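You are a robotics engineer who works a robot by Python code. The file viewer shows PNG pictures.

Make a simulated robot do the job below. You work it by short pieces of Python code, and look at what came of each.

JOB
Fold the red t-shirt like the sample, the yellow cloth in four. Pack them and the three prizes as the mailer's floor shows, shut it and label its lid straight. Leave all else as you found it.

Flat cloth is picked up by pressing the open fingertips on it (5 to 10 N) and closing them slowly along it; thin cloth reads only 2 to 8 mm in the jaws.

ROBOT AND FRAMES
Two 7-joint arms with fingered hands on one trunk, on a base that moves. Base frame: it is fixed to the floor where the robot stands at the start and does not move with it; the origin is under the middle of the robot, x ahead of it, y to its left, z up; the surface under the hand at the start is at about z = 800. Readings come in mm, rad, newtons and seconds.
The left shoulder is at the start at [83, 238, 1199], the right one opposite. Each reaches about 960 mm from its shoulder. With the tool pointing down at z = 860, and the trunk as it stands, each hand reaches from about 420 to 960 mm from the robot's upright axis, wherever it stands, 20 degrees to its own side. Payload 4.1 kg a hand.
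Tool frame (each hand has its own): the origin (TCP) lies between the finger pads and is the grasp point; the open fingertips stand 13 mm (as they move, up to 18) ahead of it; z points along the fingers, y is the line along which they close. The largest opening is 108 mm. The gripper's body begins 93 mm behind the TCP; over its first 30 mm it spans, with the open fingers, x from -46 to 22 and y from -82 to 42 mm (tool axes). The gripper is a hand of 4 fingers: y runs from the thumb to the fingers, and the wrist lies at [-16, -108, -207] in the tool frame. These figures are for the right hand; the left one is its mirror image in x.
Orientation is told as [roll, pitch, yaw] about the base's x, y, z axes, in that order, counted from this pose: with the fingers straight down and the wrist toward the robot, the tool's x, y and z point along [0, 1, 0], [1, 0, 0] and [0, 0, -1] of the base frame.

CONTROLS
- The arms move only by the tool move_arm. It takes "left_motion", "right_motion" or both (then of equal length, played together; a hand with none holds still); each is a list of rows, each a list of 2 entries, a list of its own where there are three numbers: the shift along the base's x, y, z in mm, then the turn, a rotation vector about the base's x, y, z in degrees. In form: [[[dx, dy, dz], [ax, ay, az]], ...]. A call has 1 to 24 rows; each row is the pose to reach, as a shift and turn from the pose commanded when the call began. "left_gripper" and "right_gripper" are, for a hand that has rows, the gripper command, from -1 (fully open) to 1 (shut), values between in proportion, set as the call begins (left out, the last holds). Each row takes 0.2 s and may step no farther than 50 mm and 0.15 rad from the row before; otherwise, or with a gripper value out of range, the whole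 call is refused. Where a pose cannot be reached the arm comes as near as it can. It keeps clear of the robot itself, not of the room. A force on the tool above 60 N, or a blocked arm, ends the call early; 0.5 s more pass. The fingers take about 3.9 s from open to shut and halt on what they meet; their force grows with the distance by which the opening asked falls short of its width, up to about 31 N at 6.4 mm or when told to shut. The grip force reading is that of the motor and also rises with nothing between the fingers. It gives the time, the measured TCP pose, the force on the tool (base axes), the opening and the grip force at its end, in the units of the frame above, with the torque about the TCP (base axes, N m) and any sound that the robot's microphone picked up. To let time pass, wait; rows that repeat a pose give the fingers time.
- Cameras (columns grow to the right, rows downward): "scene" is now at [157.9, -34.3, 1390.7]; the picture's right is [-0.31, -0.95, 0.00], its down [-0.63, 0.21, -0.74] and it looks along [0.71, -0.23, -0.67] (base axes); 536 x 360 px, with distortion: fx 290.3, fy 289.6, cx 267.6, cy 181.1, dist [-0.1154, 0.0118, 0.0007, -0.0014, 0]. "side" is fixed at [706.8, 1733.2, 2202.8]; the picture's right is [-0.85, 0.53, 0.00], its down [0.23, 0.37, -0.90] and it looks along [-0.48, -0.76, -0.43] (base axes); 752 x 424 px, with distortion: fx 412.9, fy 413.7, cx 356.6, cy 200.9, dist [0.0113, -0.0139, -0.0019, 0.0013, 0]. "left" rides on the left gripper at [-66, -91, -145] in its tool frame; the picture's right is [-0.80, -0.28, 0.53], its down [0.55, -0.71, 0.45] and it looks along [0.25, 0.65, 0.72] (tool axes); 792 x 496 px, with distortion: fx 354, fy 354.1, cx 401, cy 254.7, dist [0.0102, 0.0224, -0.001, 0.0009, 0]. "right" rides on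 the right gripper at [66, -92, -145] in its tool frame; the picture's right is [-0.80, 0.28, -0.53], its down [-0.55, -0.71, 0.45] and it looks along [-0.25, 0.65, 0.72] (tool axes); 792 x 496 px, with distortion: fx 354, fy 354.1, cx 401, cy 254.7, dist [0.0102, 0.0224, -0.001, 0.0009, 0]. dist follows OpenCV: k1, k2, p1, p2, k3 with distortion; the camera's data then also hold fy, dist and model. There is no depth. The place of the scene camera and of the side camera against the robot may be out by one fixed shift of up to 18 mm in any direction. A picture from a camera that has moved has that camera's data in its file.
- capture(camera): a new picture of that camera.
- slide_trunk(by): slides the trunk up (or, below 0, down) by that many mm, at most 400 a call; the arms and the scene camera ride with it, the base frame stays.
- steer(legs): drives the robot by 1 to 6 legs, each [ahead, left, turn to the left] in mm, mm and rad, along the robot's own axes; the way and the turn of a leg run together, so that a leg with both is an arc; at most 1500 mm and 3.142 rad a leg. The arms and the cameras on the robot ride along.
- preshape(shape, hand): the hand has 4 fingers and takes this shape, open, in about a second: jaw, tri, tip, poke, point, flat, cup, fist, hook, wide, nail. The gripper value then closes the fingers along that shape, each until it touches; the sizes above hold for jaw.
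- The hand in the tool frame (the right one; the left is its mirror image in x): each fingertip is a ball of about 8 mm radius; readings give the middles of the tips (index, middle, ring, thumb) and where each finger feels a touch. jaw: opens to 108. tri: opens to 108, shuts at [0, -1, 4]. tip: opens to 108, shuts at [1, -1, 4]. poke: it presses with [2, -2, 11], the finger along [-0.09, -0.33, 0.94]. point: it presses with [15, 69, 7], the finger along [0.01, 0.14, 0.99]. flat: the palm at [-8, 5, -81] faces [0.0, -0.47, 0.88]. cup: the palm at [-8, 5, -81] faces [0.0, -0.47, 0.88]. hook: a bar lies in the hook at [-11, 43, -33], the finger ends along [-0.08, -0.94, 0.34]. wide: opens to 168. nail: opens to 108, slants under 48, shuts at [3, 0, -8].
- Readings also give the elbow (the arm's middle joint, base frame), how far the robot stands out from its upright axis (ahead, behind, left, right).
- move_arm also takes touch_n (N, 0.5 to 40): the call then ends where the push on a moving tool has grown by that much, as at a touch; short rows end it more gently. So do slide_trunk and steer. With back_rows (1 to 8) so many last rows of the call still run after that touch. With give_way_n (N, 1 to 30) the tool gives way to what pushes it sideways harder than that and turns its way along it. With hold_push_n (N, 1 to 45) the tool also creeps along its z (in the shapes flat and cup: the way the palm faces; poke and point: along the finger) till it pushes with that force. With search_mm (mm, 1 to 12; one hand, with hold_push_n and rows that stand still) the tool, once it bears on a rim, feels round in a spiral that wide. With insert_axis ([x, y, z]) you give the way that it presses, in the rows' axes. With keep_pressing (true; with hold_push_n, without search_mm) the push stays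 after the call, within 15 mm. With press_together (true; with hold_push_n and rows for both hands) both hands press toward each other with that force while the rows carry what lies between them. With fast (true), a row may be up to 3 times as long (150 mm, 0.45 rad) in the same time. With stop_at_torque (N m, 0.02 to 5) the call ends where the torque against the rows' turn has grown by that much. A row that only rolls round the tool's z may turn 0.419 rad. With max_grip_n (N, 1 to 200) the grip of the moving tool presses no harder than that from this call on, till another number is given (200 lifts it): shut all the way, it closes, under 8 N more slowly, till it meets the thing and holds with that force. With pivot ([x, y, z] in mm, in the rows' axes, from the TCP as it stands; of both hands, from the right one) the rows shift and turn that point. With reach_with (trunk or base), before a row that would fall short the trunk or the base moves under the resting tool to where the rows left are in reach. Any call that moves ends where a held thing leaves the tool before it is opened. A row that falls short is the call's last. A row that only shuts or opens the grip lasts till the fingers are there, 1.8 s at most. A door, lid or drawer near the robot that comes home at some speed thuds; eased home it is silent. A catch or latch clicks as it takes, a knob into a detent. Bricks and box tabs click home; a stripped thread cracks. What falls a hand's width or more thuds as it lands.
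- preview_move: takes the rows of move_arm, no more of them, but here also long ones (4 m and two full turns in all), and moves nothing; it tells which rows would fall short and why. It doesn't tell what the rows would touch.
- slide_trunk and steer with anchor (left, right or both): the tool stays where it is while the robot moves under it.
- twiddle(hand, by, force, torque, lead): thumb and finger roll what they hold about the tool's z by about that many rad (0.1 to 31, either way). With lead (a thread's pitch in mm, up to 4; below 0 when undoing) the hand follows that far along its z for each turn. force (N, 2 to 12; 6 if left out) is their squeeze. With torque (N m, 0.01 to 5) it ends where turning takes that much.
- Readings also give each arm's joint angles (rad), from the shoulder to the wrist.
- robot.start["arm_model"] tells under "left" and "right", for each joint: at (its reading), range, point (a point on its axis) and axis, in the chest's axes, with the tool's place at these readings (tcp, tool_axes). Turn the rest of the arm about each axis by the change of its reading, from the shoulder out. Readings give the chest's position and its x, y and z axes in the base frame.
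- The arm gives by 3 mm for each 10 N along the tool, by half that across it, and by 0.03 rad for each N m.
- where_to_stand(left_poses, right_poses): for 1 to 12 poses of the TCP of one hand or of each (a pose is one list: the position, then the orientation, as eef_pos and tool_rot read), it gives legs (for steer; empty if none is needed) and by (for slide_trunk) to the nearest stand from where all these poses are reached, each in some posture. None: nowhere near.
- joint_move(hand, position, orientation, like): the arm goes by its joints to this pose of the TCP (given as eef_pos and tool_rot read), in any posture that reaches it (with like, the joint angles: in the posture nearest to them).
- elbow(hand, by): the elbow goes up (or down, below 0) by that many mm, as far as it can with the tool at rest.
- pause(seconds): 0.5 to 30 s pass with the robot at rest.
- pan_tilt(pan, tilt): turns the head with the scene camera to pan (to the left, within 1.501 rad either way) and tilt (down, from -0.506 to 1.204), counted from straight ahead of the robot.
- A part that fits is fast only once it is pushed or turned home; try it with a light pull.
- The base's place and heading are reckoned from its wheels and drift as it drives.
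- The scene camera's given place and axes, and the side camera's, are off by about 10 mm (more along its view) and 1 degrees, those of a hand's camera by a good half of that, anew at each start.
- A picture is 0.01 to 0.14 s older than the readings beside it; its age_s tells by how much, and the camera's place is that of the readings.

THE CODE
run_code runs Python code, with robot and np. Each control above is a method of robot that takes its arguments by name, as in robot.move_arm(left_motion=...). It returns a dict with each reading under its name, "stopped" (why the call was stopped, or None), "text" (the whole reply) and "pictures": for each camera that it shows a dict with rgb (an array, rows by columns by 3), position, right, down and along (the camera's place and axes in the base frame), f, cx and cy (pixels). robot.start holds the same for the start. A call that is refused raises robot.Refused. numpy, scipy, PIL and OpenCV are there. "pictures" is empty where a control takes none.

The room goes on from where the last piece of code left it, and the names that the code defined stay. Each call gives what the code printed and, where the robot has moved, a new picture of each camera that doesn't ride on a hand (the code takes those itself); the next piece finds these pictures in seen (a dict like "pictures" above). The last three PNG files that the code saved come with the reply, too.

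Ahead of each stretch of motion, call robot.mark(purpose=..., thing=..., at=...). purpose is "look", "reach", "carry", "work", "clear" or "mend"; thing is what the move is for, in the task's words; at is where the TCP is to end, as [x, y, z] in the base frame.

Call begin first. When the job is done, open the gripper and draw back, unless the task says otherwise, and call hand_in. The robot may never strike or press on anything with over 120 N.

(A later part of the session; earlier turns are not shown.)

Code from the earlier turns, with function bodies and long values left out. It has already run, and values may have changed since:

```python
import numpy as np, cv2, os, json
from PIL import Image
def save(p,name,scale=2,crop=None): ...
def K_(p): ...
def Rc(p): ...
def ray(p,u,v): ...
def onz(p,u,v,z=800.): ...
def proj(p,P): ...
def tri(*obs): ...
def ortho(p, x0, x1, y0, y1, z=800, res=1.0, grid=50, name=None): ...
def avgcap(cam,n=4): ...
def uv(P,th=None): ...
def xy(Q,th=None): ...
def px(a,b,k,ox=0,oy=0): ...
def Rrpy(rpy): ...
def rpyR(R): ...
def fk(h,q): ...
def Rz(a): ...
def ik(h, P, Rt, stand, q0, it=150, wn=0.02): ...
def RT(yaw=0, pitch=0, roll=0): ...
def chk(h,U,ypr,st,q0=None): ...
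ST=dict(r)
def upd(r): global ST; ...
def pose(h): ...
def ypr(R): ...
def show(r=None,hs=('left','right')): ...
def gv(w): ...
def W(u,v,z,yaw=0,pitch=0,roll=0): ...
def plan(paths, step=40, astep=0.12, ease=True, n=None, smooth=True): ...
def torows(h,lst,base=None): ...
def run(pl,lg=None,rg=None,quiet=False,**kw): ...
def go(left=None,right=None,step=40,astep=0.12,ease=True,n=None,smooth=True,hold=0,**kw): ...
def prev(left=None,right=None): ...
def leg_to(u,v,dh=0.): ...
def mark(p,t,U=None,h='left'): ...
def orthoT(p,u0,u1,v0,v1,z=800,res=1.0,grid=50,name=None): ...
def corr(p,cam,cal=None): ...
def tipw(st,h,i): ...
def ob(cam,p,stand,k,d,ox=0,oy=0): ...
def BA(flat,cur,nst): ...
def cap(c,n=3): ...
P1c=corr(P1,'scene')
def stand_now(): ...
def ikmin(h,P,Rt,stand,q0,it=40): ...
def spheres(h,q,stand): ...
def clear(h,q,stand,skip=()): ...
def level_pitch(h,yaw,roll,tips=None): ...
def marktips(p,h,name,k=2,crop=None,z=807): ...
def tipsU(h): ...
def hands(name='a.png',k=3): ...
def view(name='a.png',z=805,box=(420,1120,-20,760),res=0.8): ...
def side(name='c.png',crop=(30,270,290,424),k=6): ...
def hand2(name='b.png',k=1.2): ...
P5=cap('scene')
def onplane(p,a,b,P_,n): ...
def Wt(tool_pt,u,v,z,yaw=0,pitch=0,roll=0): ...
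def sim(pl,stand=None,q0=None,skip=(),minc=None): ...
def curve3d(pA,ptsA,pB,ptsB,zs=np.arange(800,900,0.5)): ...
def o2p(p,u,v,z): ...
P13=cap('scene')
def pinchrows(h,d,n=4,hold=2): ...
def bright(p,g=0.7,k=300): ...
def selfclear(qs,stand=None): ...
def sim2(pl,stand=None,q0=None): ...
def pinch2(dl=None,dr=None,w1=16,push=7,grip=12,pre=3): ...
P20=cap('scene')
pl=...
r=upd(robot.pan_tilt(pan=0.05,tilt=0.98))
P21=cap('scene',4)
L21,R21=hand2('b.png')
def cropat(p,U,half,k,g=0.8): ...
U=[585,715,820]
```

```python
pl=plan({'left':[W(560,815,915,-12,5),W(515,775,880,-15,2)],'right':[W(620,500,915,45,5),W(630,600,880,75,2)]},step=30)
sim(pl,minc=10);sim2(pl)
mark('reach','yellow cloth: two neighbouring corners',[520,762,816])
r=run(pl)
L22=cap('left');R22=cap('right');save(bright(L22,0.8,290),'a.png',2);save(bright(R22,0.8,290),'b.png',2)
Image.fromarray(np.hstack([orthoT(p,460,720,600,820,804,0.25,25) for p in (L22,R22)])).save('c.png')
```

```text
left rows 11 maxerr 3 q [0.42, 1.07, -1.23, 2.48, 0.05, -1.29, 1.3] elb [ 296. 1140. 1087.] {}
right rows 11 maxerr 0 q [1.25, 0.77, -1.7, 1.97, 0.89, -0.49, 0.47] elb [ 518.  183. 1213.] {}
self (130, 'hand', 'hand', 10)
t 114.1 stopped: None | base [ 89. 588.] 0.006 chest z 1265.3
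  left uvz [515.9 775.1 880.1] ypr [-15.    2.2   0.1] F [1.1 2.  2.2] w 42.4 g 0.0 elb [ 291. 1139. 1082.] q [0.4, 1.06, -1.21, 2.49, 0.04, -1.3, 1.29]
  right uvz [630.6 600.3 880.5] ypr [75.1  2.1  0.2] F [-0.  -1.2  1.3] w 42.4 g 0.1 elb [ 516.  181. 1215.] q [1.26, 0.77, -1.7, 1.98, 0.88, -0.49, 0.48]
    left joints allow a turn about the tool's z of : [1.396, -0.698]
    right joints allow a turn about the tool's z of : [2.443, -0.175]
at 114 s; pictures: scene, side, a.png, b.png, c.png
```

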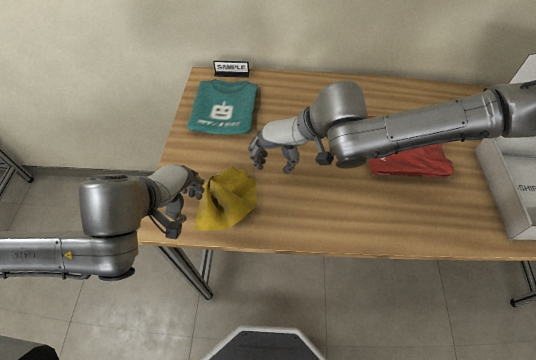

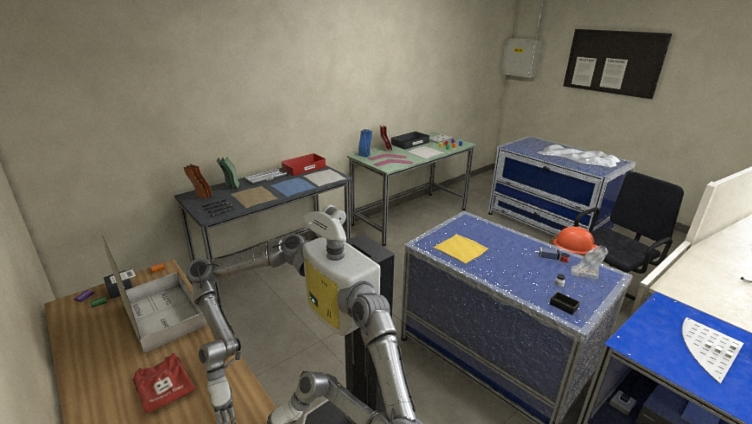

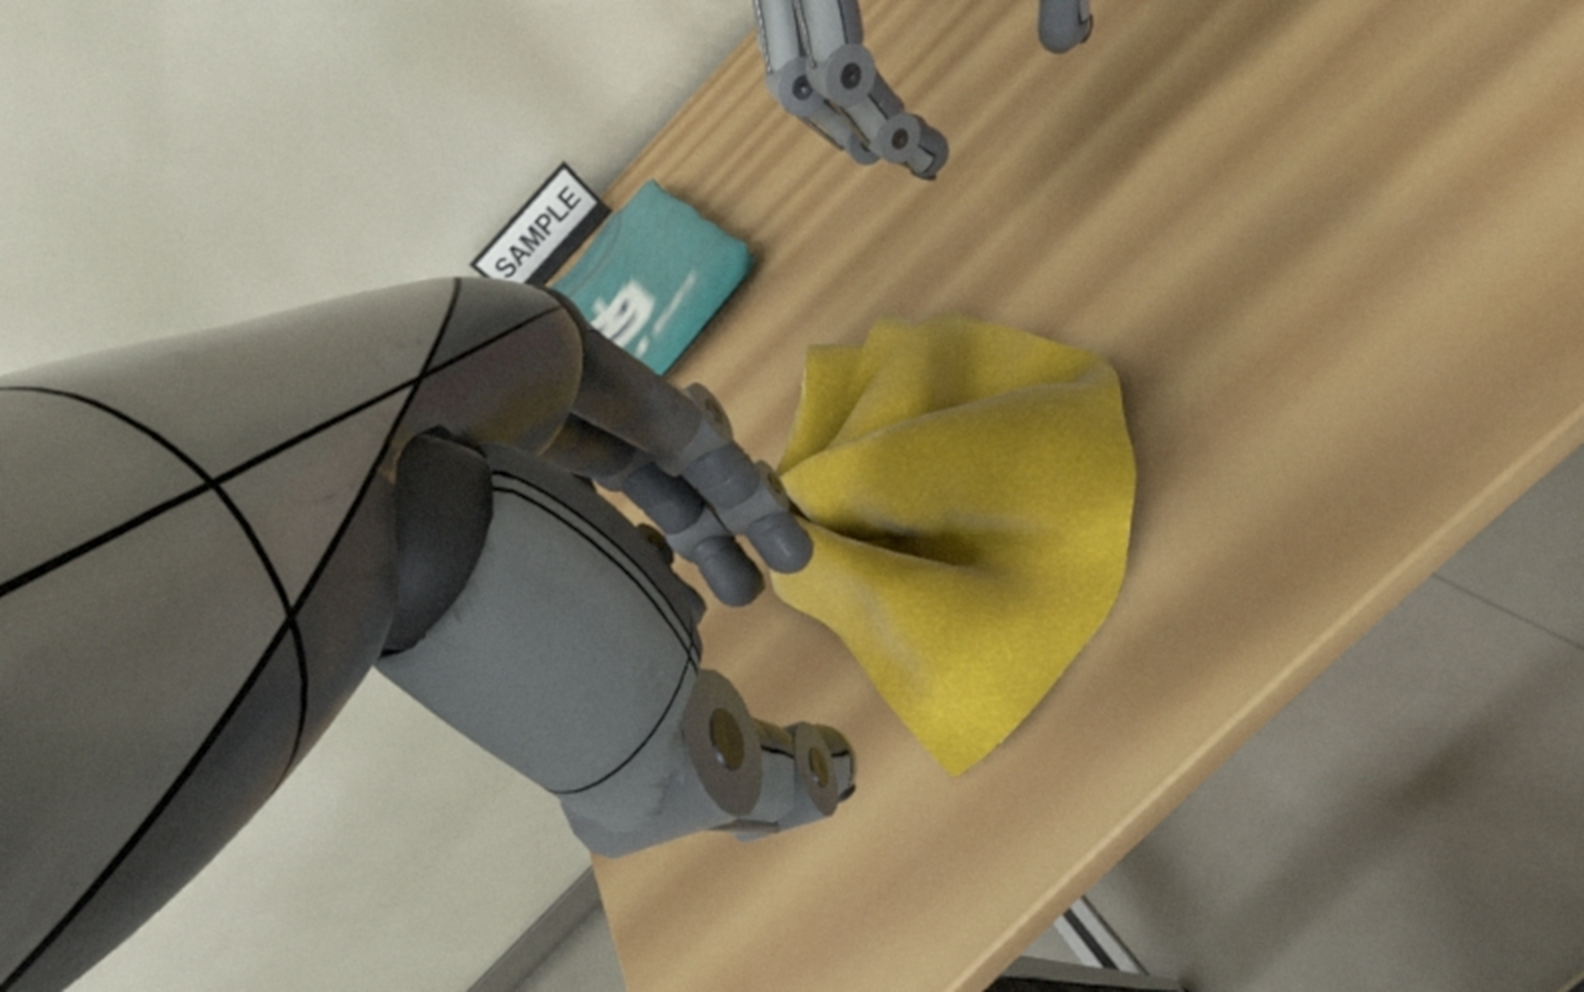

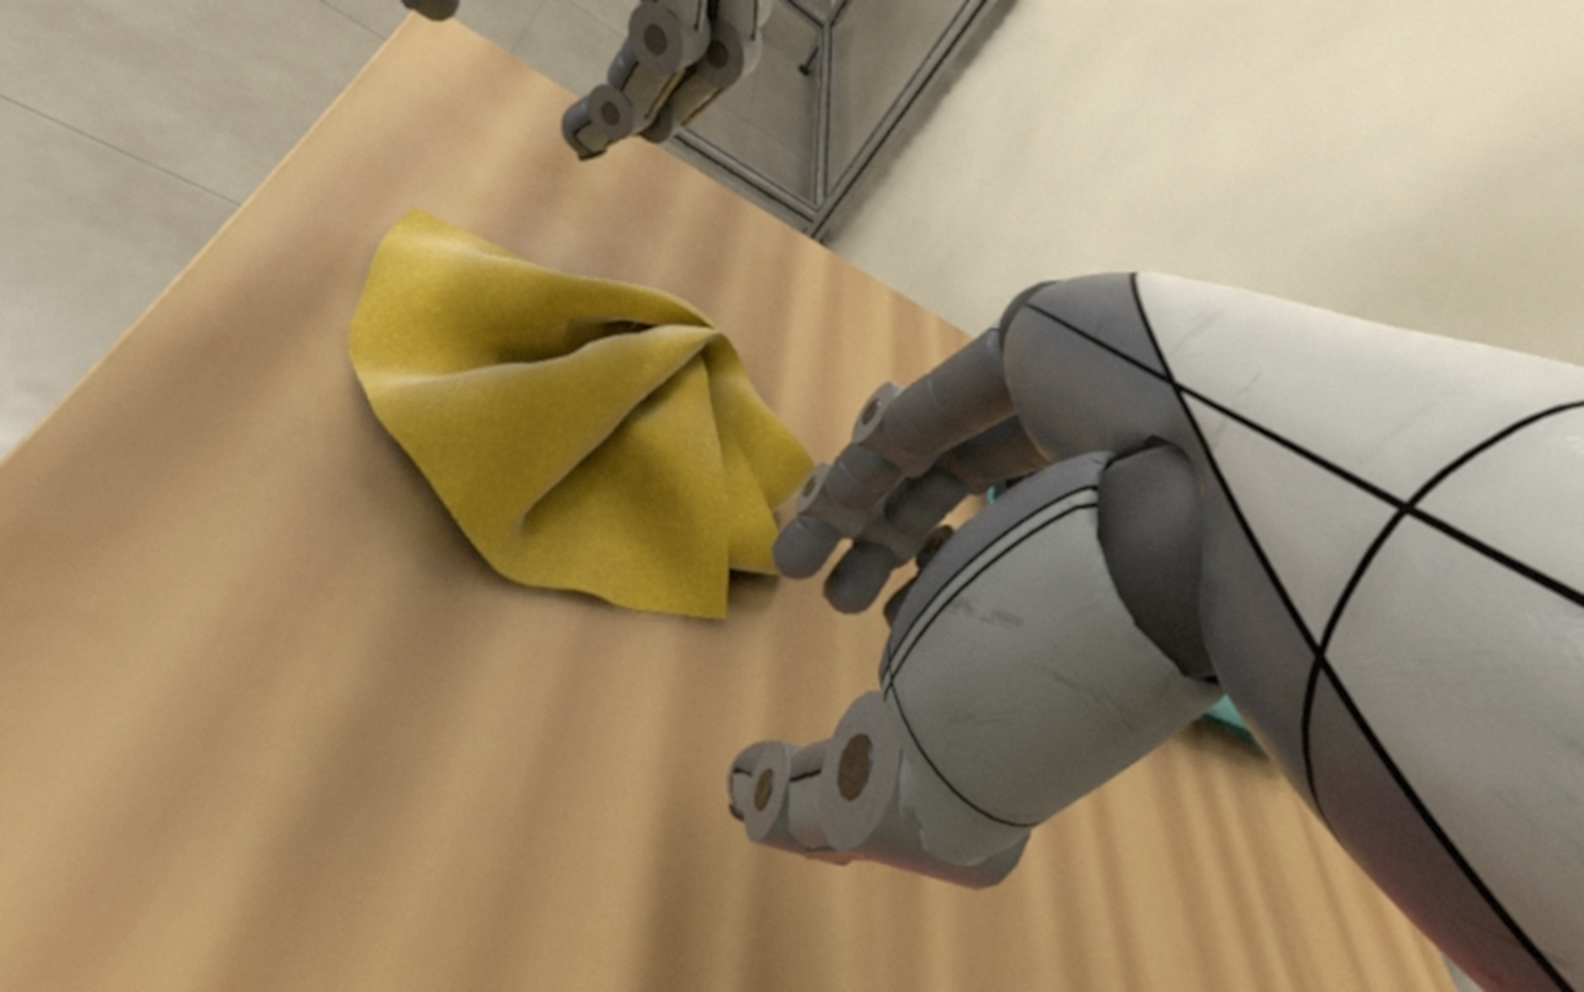

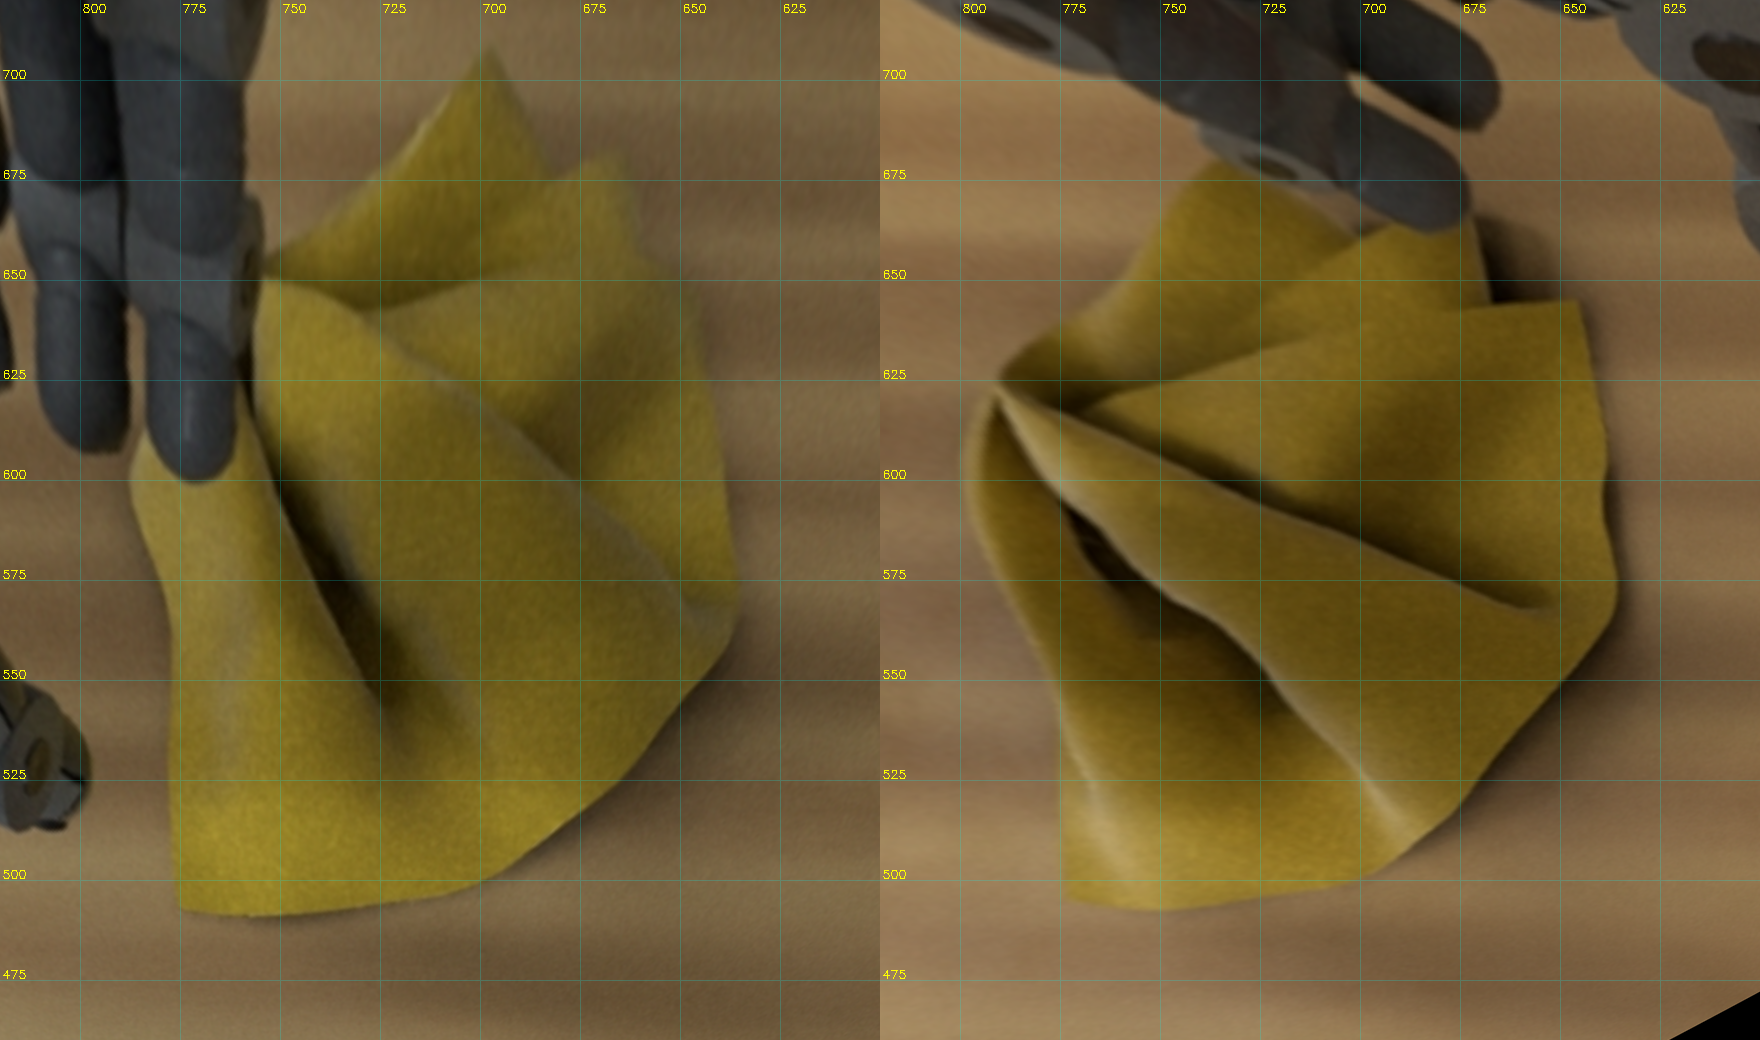

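```python
pl=plan({'left':[W(527,758,858,-8,1),W(529,757,817,-8,1)],'right':[W(626,672,860,85,1),W(626,678,817,85,1)]},step=18)
sim(pl,minc=10);sim2(pl)
```

```text
left rows 8 maxerr 0 q [0.37, 0.9, -1.25, 2.3, -0.04, -1.32, 1.36] elb [ 294. 1102. 1031.] {}
right rows 8 maxerr 0 q [1.27, 0.51, -1.77, 1.72, 1.07, -0.41, 0.23] elb [ 544.  275. 1182.] {}
self (43, 'hand', 'hand', 6)
at 114 s; pictures: none, as the robot has not moved
```

```python
mark('reach','yellow cloth: two neighbouring corners',[529,757,815])
r=run(pl,lg=gv(48),rg=gv(48))
hands('a.png')
mark('work','yellow cloth: pinch two corners',[548,754,814])
r=pinch2(19,19,w1=15)
hands('b.png');save(cap('scene',2),'c.png',8,(150,130,330,260))
```

```text
t 116.2 stopped: None | base [ 89. 588.] 0.006 chest z 1266.0
  left uvz [528.2 756.5 816.5] ypr [-7.9  0.9 -0.1] F [-0.1 -1.4  2.1] w 46.7 g 0.0 elb [ 294. 1102. 1033.] q [0.38, 0.91, -1.26, 2.31, -0.05, -1.33, 1.38]
  right uvz [625.8 678.4 817.4] ypr [84.9  1.1 -0.1] F [ 0.9 -1.   2.5] w 46.4 g 0.0 elb [ 544.  277. 1192.] q [1.3, 0.5, -1.82, 1.73, 1.02, -0.37, 0.3]
    left joints allow a turn about the tool's z of : [1.745, -1.396]
    right joints allow a turn about the tool's z of : [1.571, 0.0]
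t 117.3 stopped: None | base [ 89. 588.] 0.006 chest z 1266.0
  left uvz [528.4 756.3 813.6] ypr [-7.9  1.  -0.1] F [1.3 0.8 2.6] w 46.7 g 0.0 elb [ 293. 1101. 1032.] q [0.37, 0.9, -1.26, 2.3, -0.06, -1.32, 1.38]
  right uvz [626.  678.7 816.2] ypr [84.9  1.4 -0.2] F [ 1.3 -1.1  5.7] w 47.7 g 0.1 elb [ 543.  276. 1190.] q [1.3, 0.5, -1.82, 1.73, 1.02, -0.37, 0.3]
    left_mean force : [0.95, 0.24, 2.27]
    left_touch : [None, None, None, [-0.4, -35.9, 13.0]]
    right_mean force : [1.0, -1.06, 4.93]
    left joints allow a turn about the tool's z of : [1.745, -0.873]
    right joints allow a turn about the tool's z of : [1.571, 0.0]
t 118.8 stopped: None | base [ 89. 588.] 0.006 chest z 1265.9
  left uvz [547.3 753.7 811.5] ypr [-7.9  1.  -0.1] F [-0.5 -0.7  3.2] w 16.0 g 9.2 elb [ 305. 1096. 1032.] q [0.4, 0.89, -1.24, 2.25, -0.02, -1.3, 1.36]
  right uvz [626.9 698.3 815.6] ypr [84.9  1.2 -0.2] F [ 0.5 -1.3  6.3] w 13.5 g 5.9 elb [ 546.  295. 1187.] q [1.31, 0.46, -1.81, 1.69, 1.03, -0.38, 0.3]
    left joints allow a turn about the tool's z of : [1.571, -0.873]
    right joints allow a turn about the tool's z of : [1.396, 0.0]
t 119.9 stopped: None | base [ 89. 588.] 0.006 chest z 1266.0
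  left uvz [547.4 753.4 812.4] ypr [-7.9  1.1 -0.1] F [-0.5 -0.6  6.3] w 9.5 g 12.2 elb [ 305. 1096. 1032.] q [0.4, 0.89, -1.24, 2.26, -0.02, -1.3, 1.36]
  right uvz [626.6 697.8 815.9] ypr [84.9  1.1 -0.2] F [ 0.6 -2.   6.1] w 8.9 g 11.7 elb [ 546.  294. 1187.] q [1.31, 0.46, -1.81, 1.69, 1.03, -0.38, 0.3]
    left_mean force : [-0.26, -0.49, 5.71]
    right_mean force : [0.66, -1.7, 5.99]
    left joints allow a turn about the tool's z of : [1.571, -0.873]
    right joints allow a turn about the tool's z of : [1.396, 0.0]
[[[-8.5, 9.4, 3.1], [10.4, 11.4, 4.1], [28.3, 7.3, 0.3], [-2.1, -5.9, 0.4]], [[8.6, 10.0, 3.3], [-10.1, 8.9, 3.0], [-27.6, 8.0, 2.0], [2.3, -6.1, 0.9]]]
at 120 s; pictures: scene, side, a.png, b.png, c.png
```

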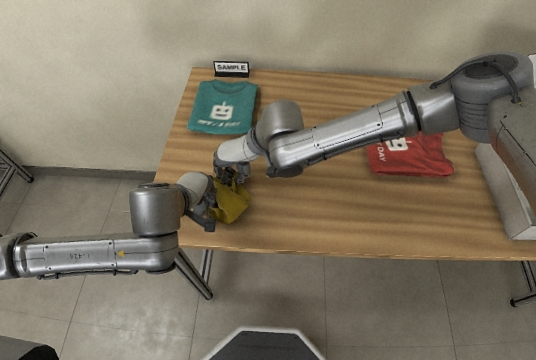

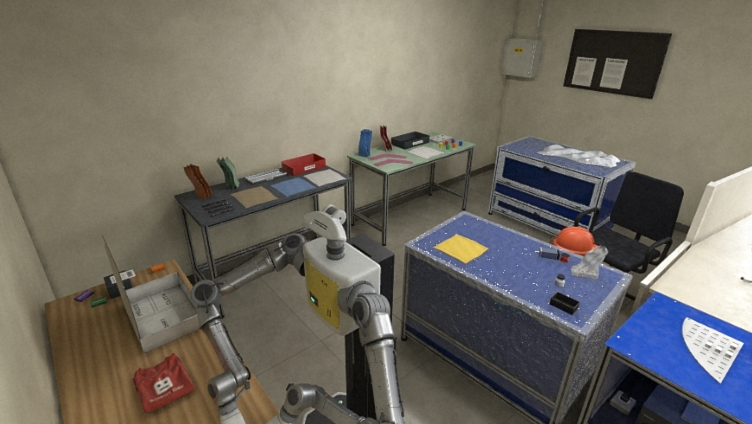

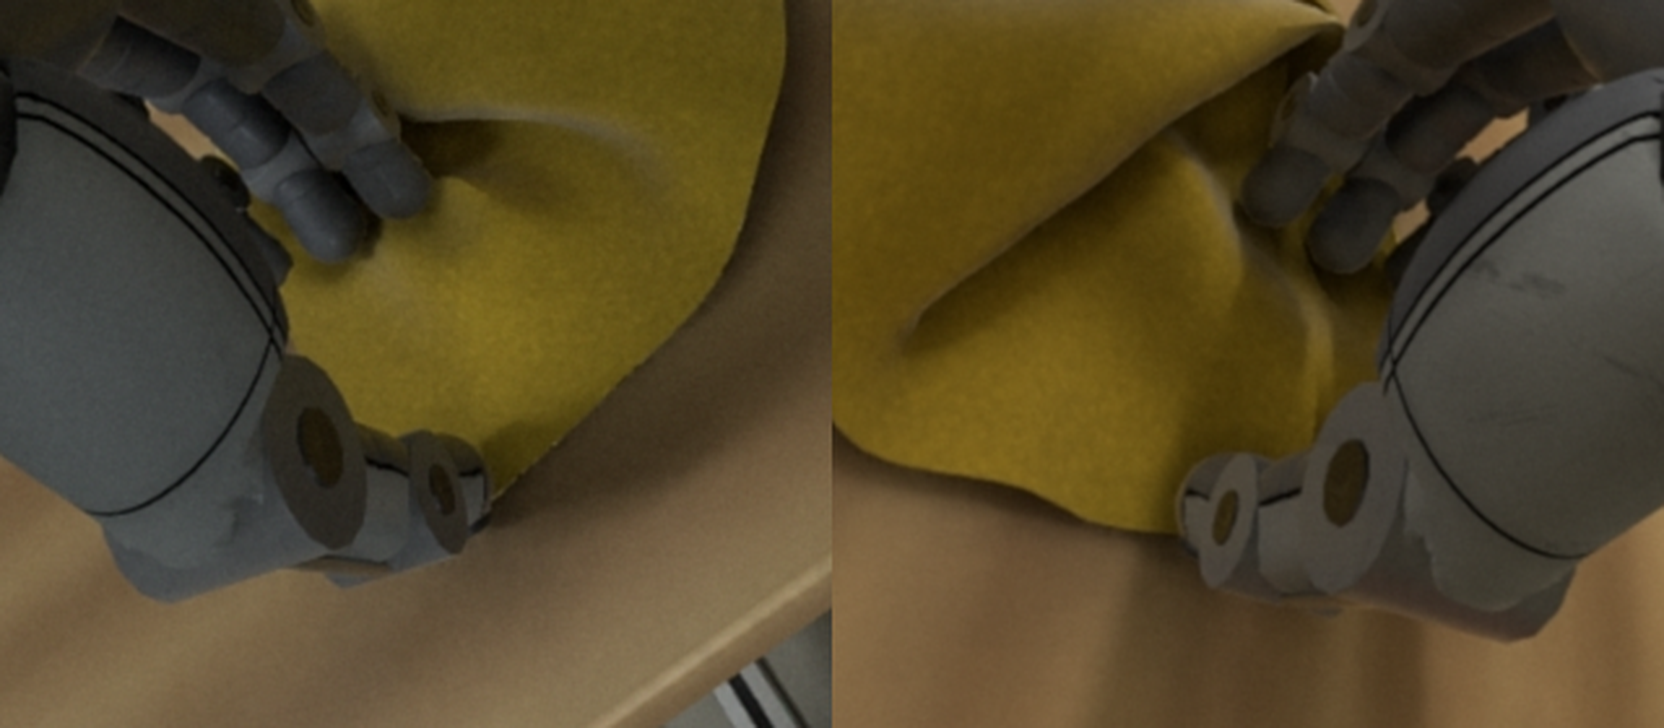

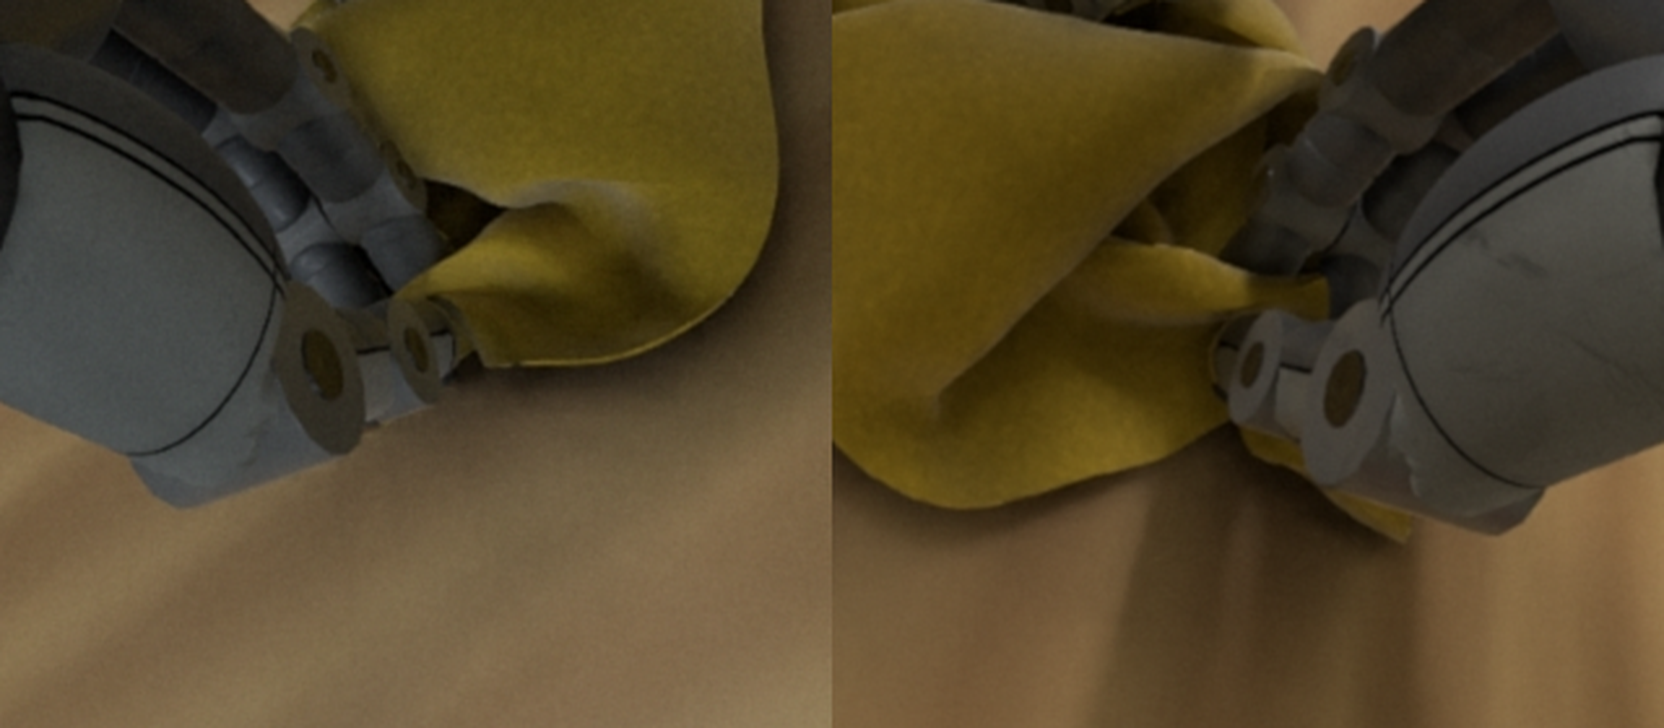

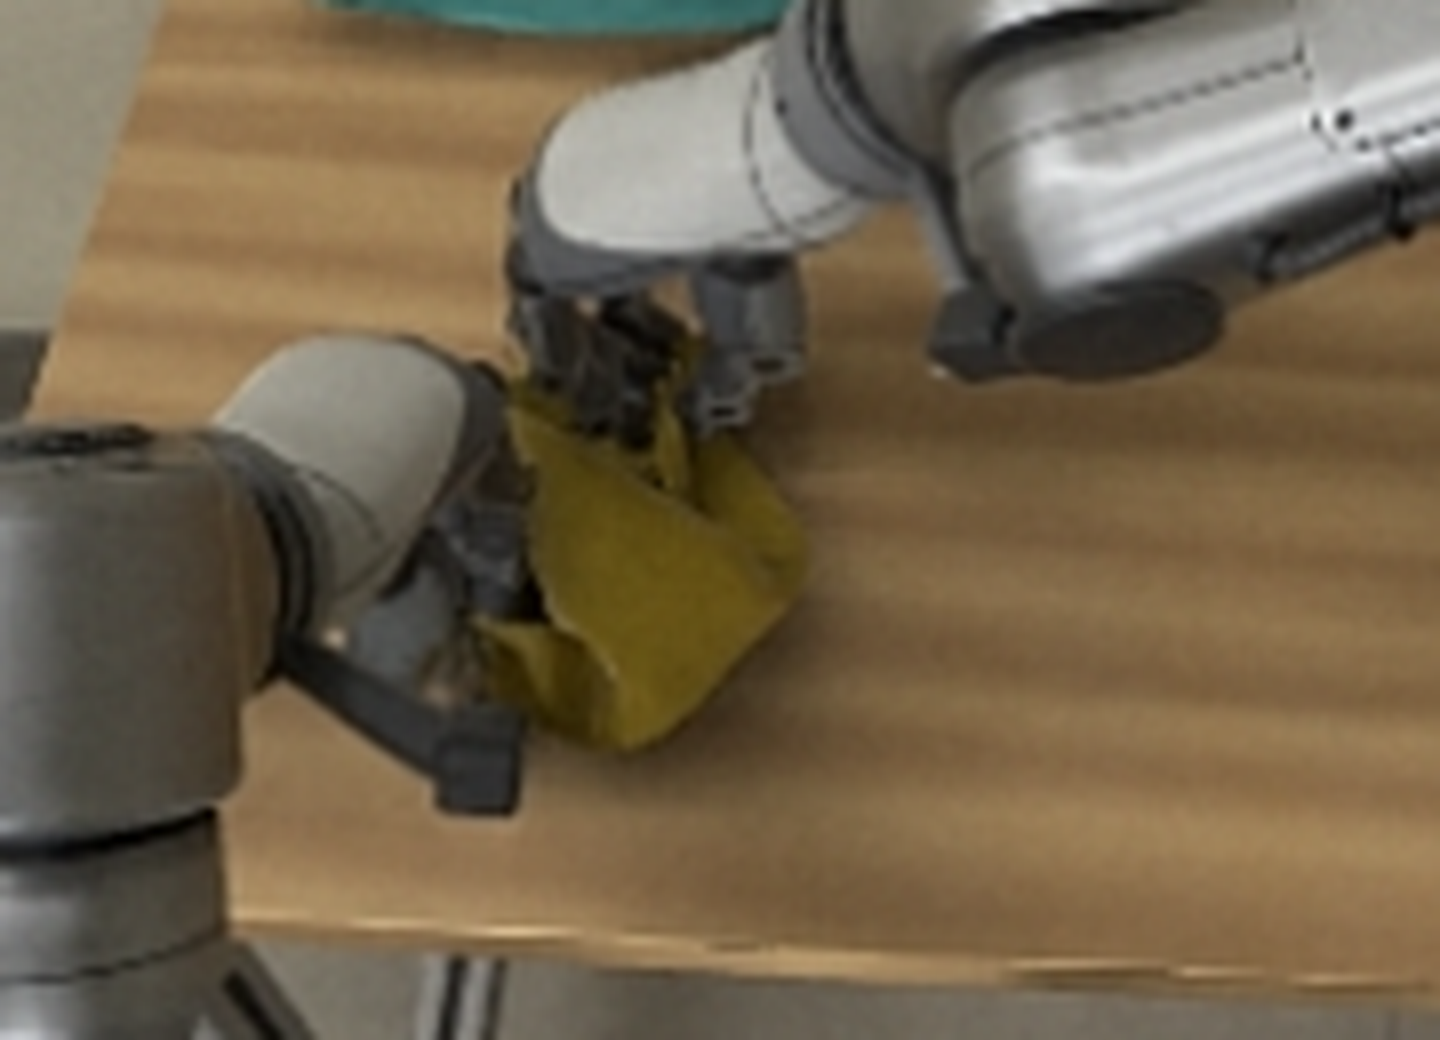

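```python
pl=plan({'left':[W(555,750,875,-8,4),W(580,720,975,-6,12),W(600,690,1060,-5,20)],'right':[W(632,655,875,68,4),W(620,550,975,32,12),W(600,490,1060,5,20)]},step=30,astep=0.11)
sim(pl,minc=10);sim2(pl)
mark('work','yellow cloth: lift and unfurl',[600,690,1060])
r=run(pl)
P23=cap('scene',1);save(P23,'a.png',3);hand2('b.png');side('c.png',(130,260,400,424),6);
```

```text
left rows 15 maxerr 23 q [0.55, 0.46, -0.85, 2.48, -0.09, -1.89, 0.97] elb [386. 958. 981.] {}
right rows 15 maxerr 38 q [0.74, 0.7, -1.07, 2.48, 0.03, -1.86, 1.33] elb [ 432.  157. 1063.] {}
Traceback (most recent call last):
  File "code56", line 3, in <module>
    sim(pl,minc=10);sim2(pl)
    ~~~^^^^^^^^^^^^
  File "code30", line 12, in sim
    if minc is not None: assert mn>=minc and ee<6, 'clearance %d err %.0f'%(mn,ee)
                                ^^^^^^^^^^^^^^^^^
AssertionError: clearance 71 err 38
at 120 s; pictures: none, as the robot has not moved
```

```python
for du,dz in ((0,110),(0,160),(-90,0),(-60,80)):
    st=list(stand_now()); d=xy([du,0]); st[0]+=d[0];st[1]+=d[1];st[3]+=dz
    q0={h:ikmin(h,*pose(h),st,ST[h+'_joint angles'])[0] for h in ('left','right')}
    print(du,dz)
    pl=plan({'left':[W(555,750,875,-8,4),W(580,700,975,-4,8),W(590,650,1060,0,12),W(550,650,1020,0,10),W(640,650,920,0,0),W(720,650,845,0,-10),W(620,650,880,0,0),W(570,650,818,0,2)],'right':[W(632,655,875,68,4),W(610,530,975,30,8),W(590,440,1060,0,12),W(550,440,1020,0,10),W(640,440,920,0,0),W(720,440,845,0,-10),W(620,440,880,0,0),W(570,440,818,0,2)]},step=40,astep=0.14)
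    sim(pl,st,q0);sim2(pl,st,q0)
```

```text
0 110
left rows 30 maxerr 0 q [0.39, 0.49, -1.3, 1.81, -0.19, -1.31, 1.49] elb [ 317.  972. 1056.] {}
right rows 30 maxerr 0 q [0.3, 0.68, -1.22, 1.89, -0.18, -1.19, 1.46] elb [ 287.  138. 1080.] {}
self (23, 'hand', 'hand', 0)
0 160
left rows 30 maxerr 0 q [0.33, 0.44, -1.29, 1.64, -0.26, -1.18, 1.5] elb [ 298.  955. 1091.] {}
right rows 30 maxerr 0 q [0.18, 0.57, -1.1, 1.72, -0.27, -1.05, 1.35] elb [ 246.  171. 1097.] {}
self (23, 'hand', 'hand', 0)
-90 0
left rows 30 maxerr 0 q [0.77, 0.6, -1.38, 1.92, 0.17, -1.4, 1.58] elb [ 347.  987. 1045.] {}
right rows 30 maxerr 0 q [0.82, 0.86, -1.5, 2.01, 0.18, -1.23, 1.69] elb [ 340.  116. 1106.] {}
self (23, 'hand', 'hand', 0)
-60 80
left rows 30 maxerr 0 q [0.56, 0.52, -1.33, 1.77, -0.03, -1.3, 1.51] elb [ 316.  972. 1061.] {}
right rows 30 maxerr 399 q [1.65, 0.22, -2.54, 1.91, 2.83, 1.03, -0.27] elb [ 502.  405. 1360.] {}
self (-46, 'cam', 'hand', 26)
at 120 s; pictures: none, as the robot has not moved
```

```python
mark('work','yellow cloth: lift and unfurl',[590,650,1060])
r=upd(robot.slide_trunk(by=130));show(r)
pl=plan({'left':[W(570,715,1005,-5,6),W(590,645,1060,-2,12)],'right':[W(615,575,1005,45,6),W(590,445,1060,2,12)]},step=32,astep=0.115)
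sim(pl,minc=10);sim2(pl)
r=run(pl)
P23=cap('scene',1);save(P23,'a.png',3);hand2('b.png');side('c.png',(130,260,400,424),6);
```

```text
t 122.1 stopped: None | base [ 89. 588.] 0.006 chest z 1395.9
  left uvz [548.  754.  939.5] ypr [-7.9  0.9 -0.1] F [-0.1  1.2  0.2] w 7.8 g 12.0 elb [ 304. 1095. 1161.] q [0.4, 0.88, -1.24, 2.25, -0.02, -1.3, 1.36]
  right uvz [627.4 697.9 943.6] ypr [84.9  1.  -0.1] F [ 0.7  0.1 -0.3] w 3.2 g 11.9 elb [ 546.  295. 1317.] q [1.31, 0.46, -1.81, 1.69, 1.03, -0.38, 0.31]
left rows 15 maxerr 0 q [0.61, 0.55, -1.23, 2.29, -0.09, -1.75, 1.39] elb [ 395.  982. 1131.] {}
right rows 15 maxerr 0 q [0.59, 0.87, -1.24, 2.41, -0.04, -1.58, 1.49] elb [ 371.   97. 1190.] {}
self (20, 'hand', 'hand', 0)
t 127.0 stopped: None | base [ 89. 588.] 0.006 chest z 1395.6
  left uvz [ 589.8  644.3 1061.3] ypr [-1.9 12.  -0.1] F [-1.  -0.5  0.8] w 7.0 g 11.9 elb [ 397.  983. 1133.] q [0.62, 0.56, -1.23, 2.31, -0.09, -1.76, 1.4]
  right uvz [ 589.4  443.4 1061.3] ypr [ 2.3 11.9 -0.1] F [ 1.2 -0.4  0. ] w 0.2 g 11.8 elb [ 373.   93. 1198.] q [0.62, 0.88, -1.27, 2.42, -0.04, -1.58, 1.51]
    left joints allow a turn about the tool's z of : [5.934, -0.349]
    right joints allow a turn about the tool's z of : [0.524, -1.745]
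at 127 s; pictures: scene, side, a.png, b.png, c.png
```

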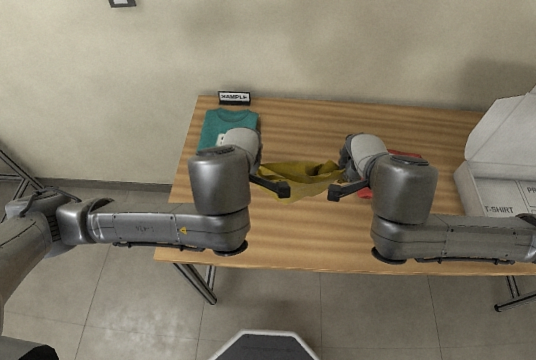

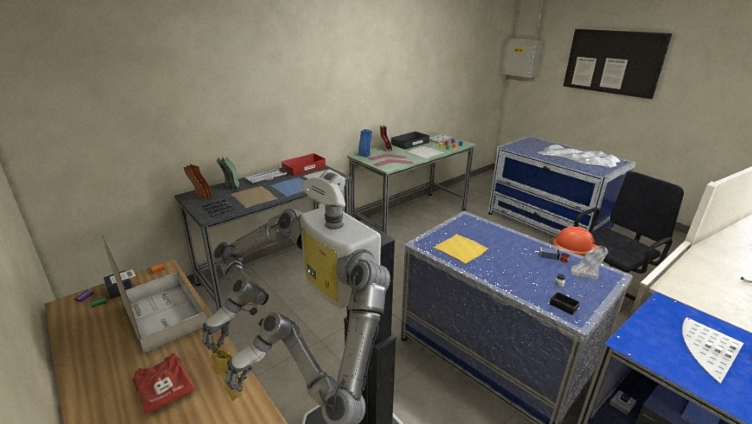

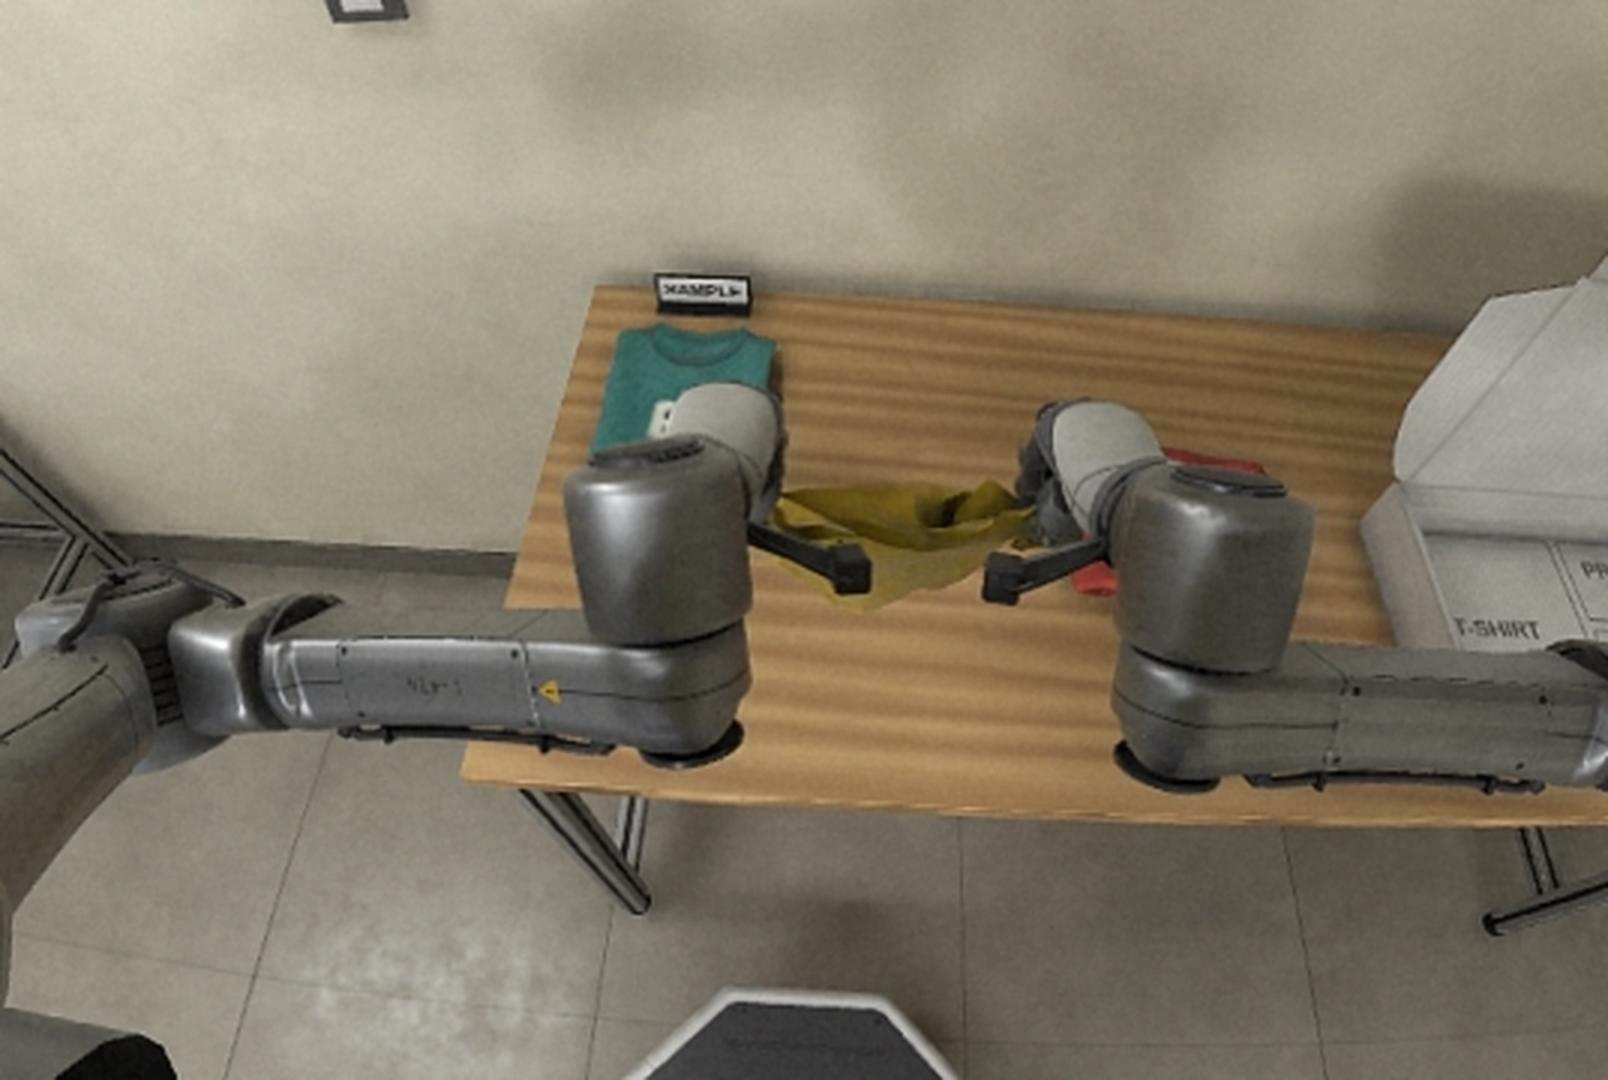

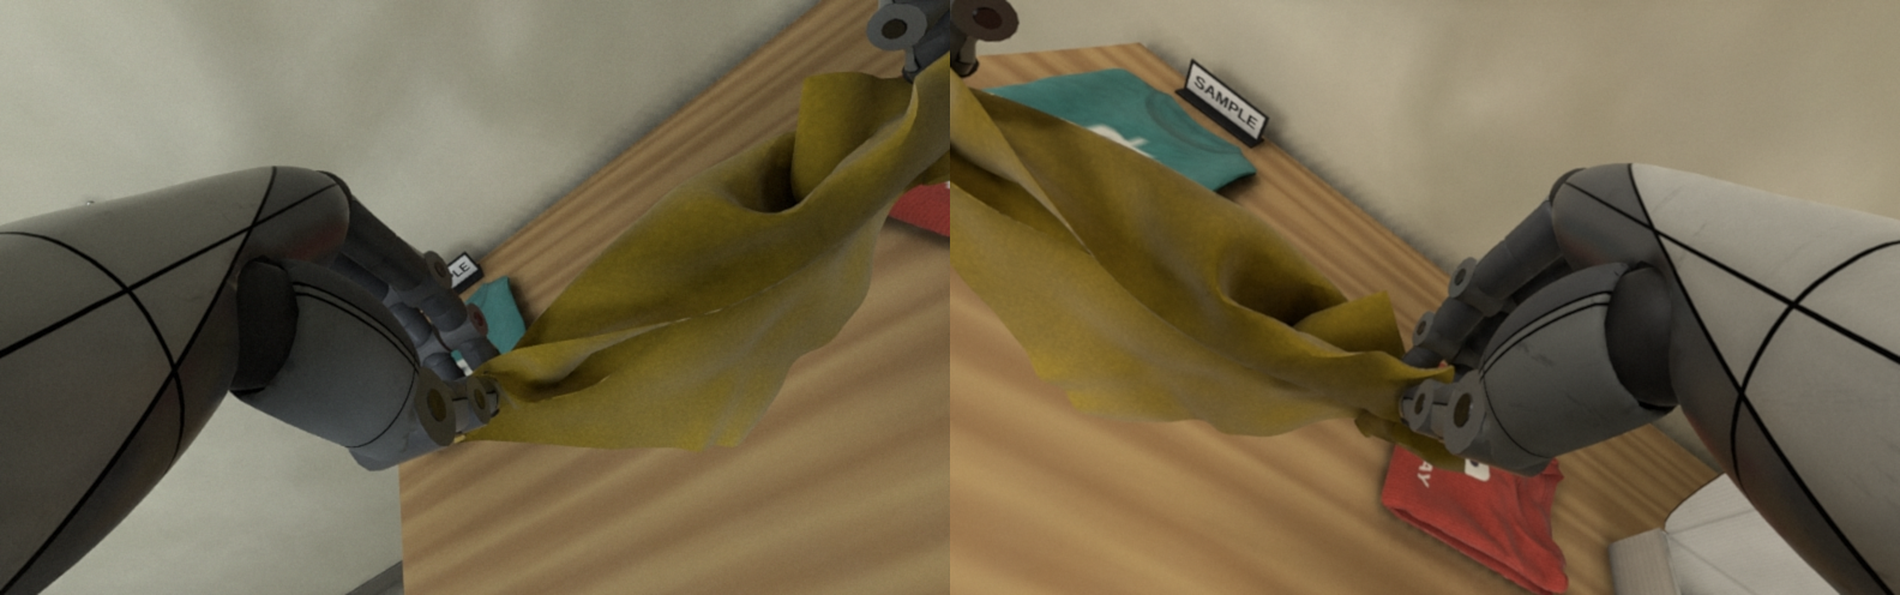

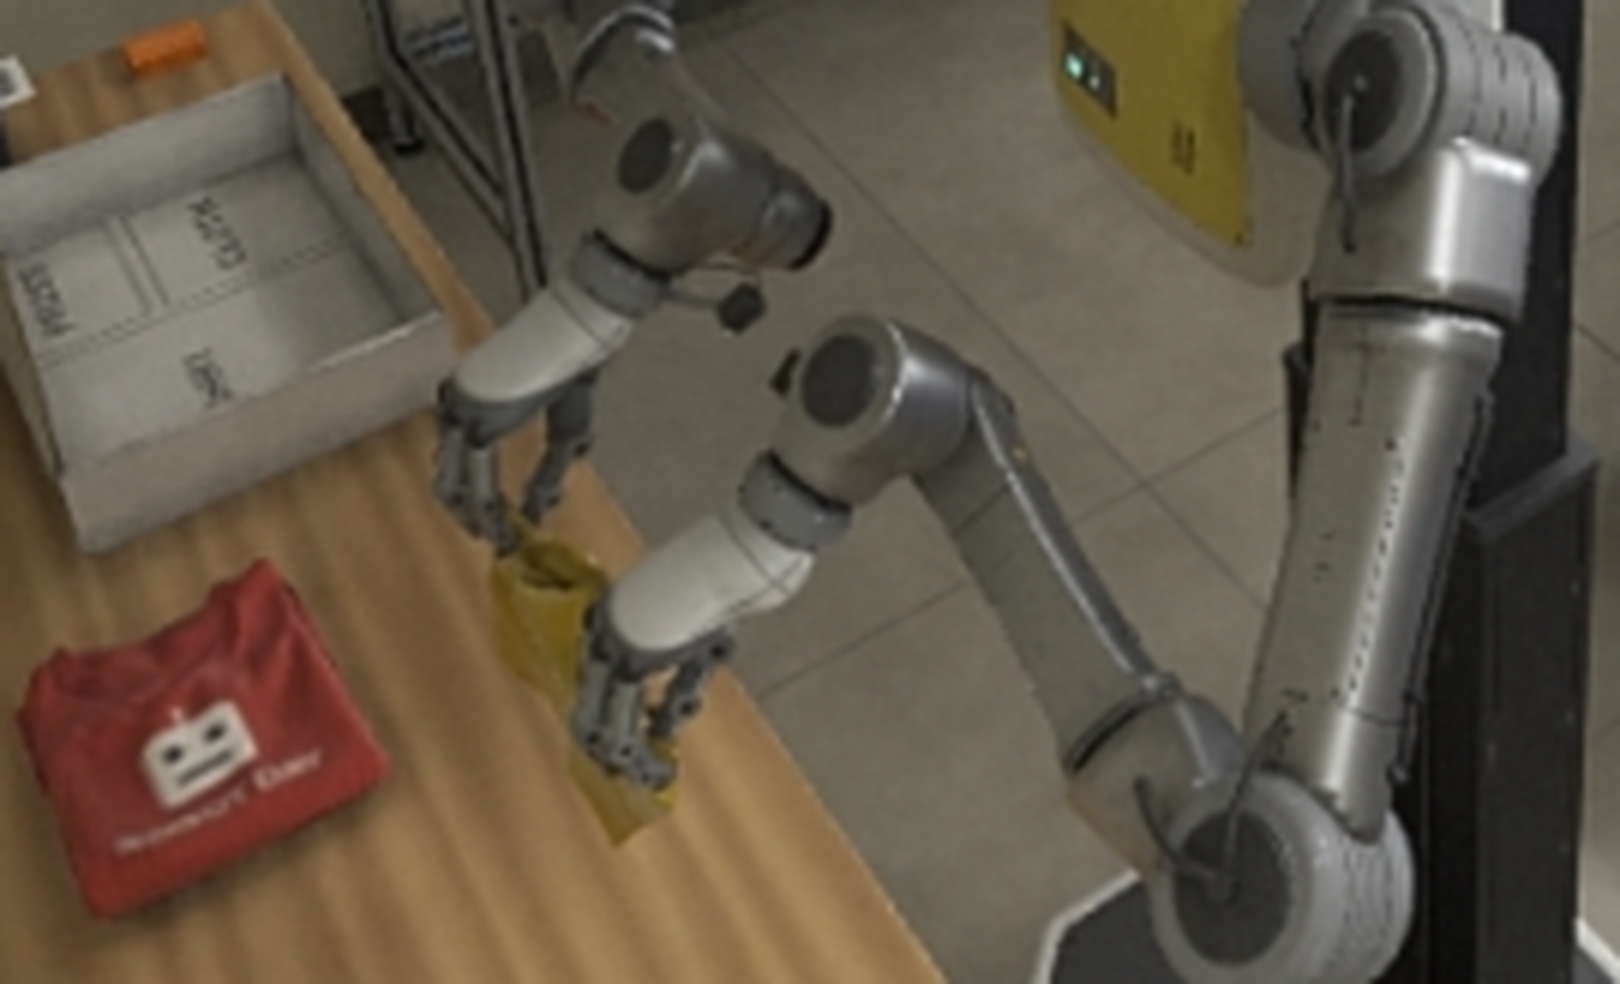

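```python
import inspect
p=cap('scene',1)
save(p,'a.png',2)
hand2('b.png')
```

```text
at 127 s; pictures: a.png, b.png
```

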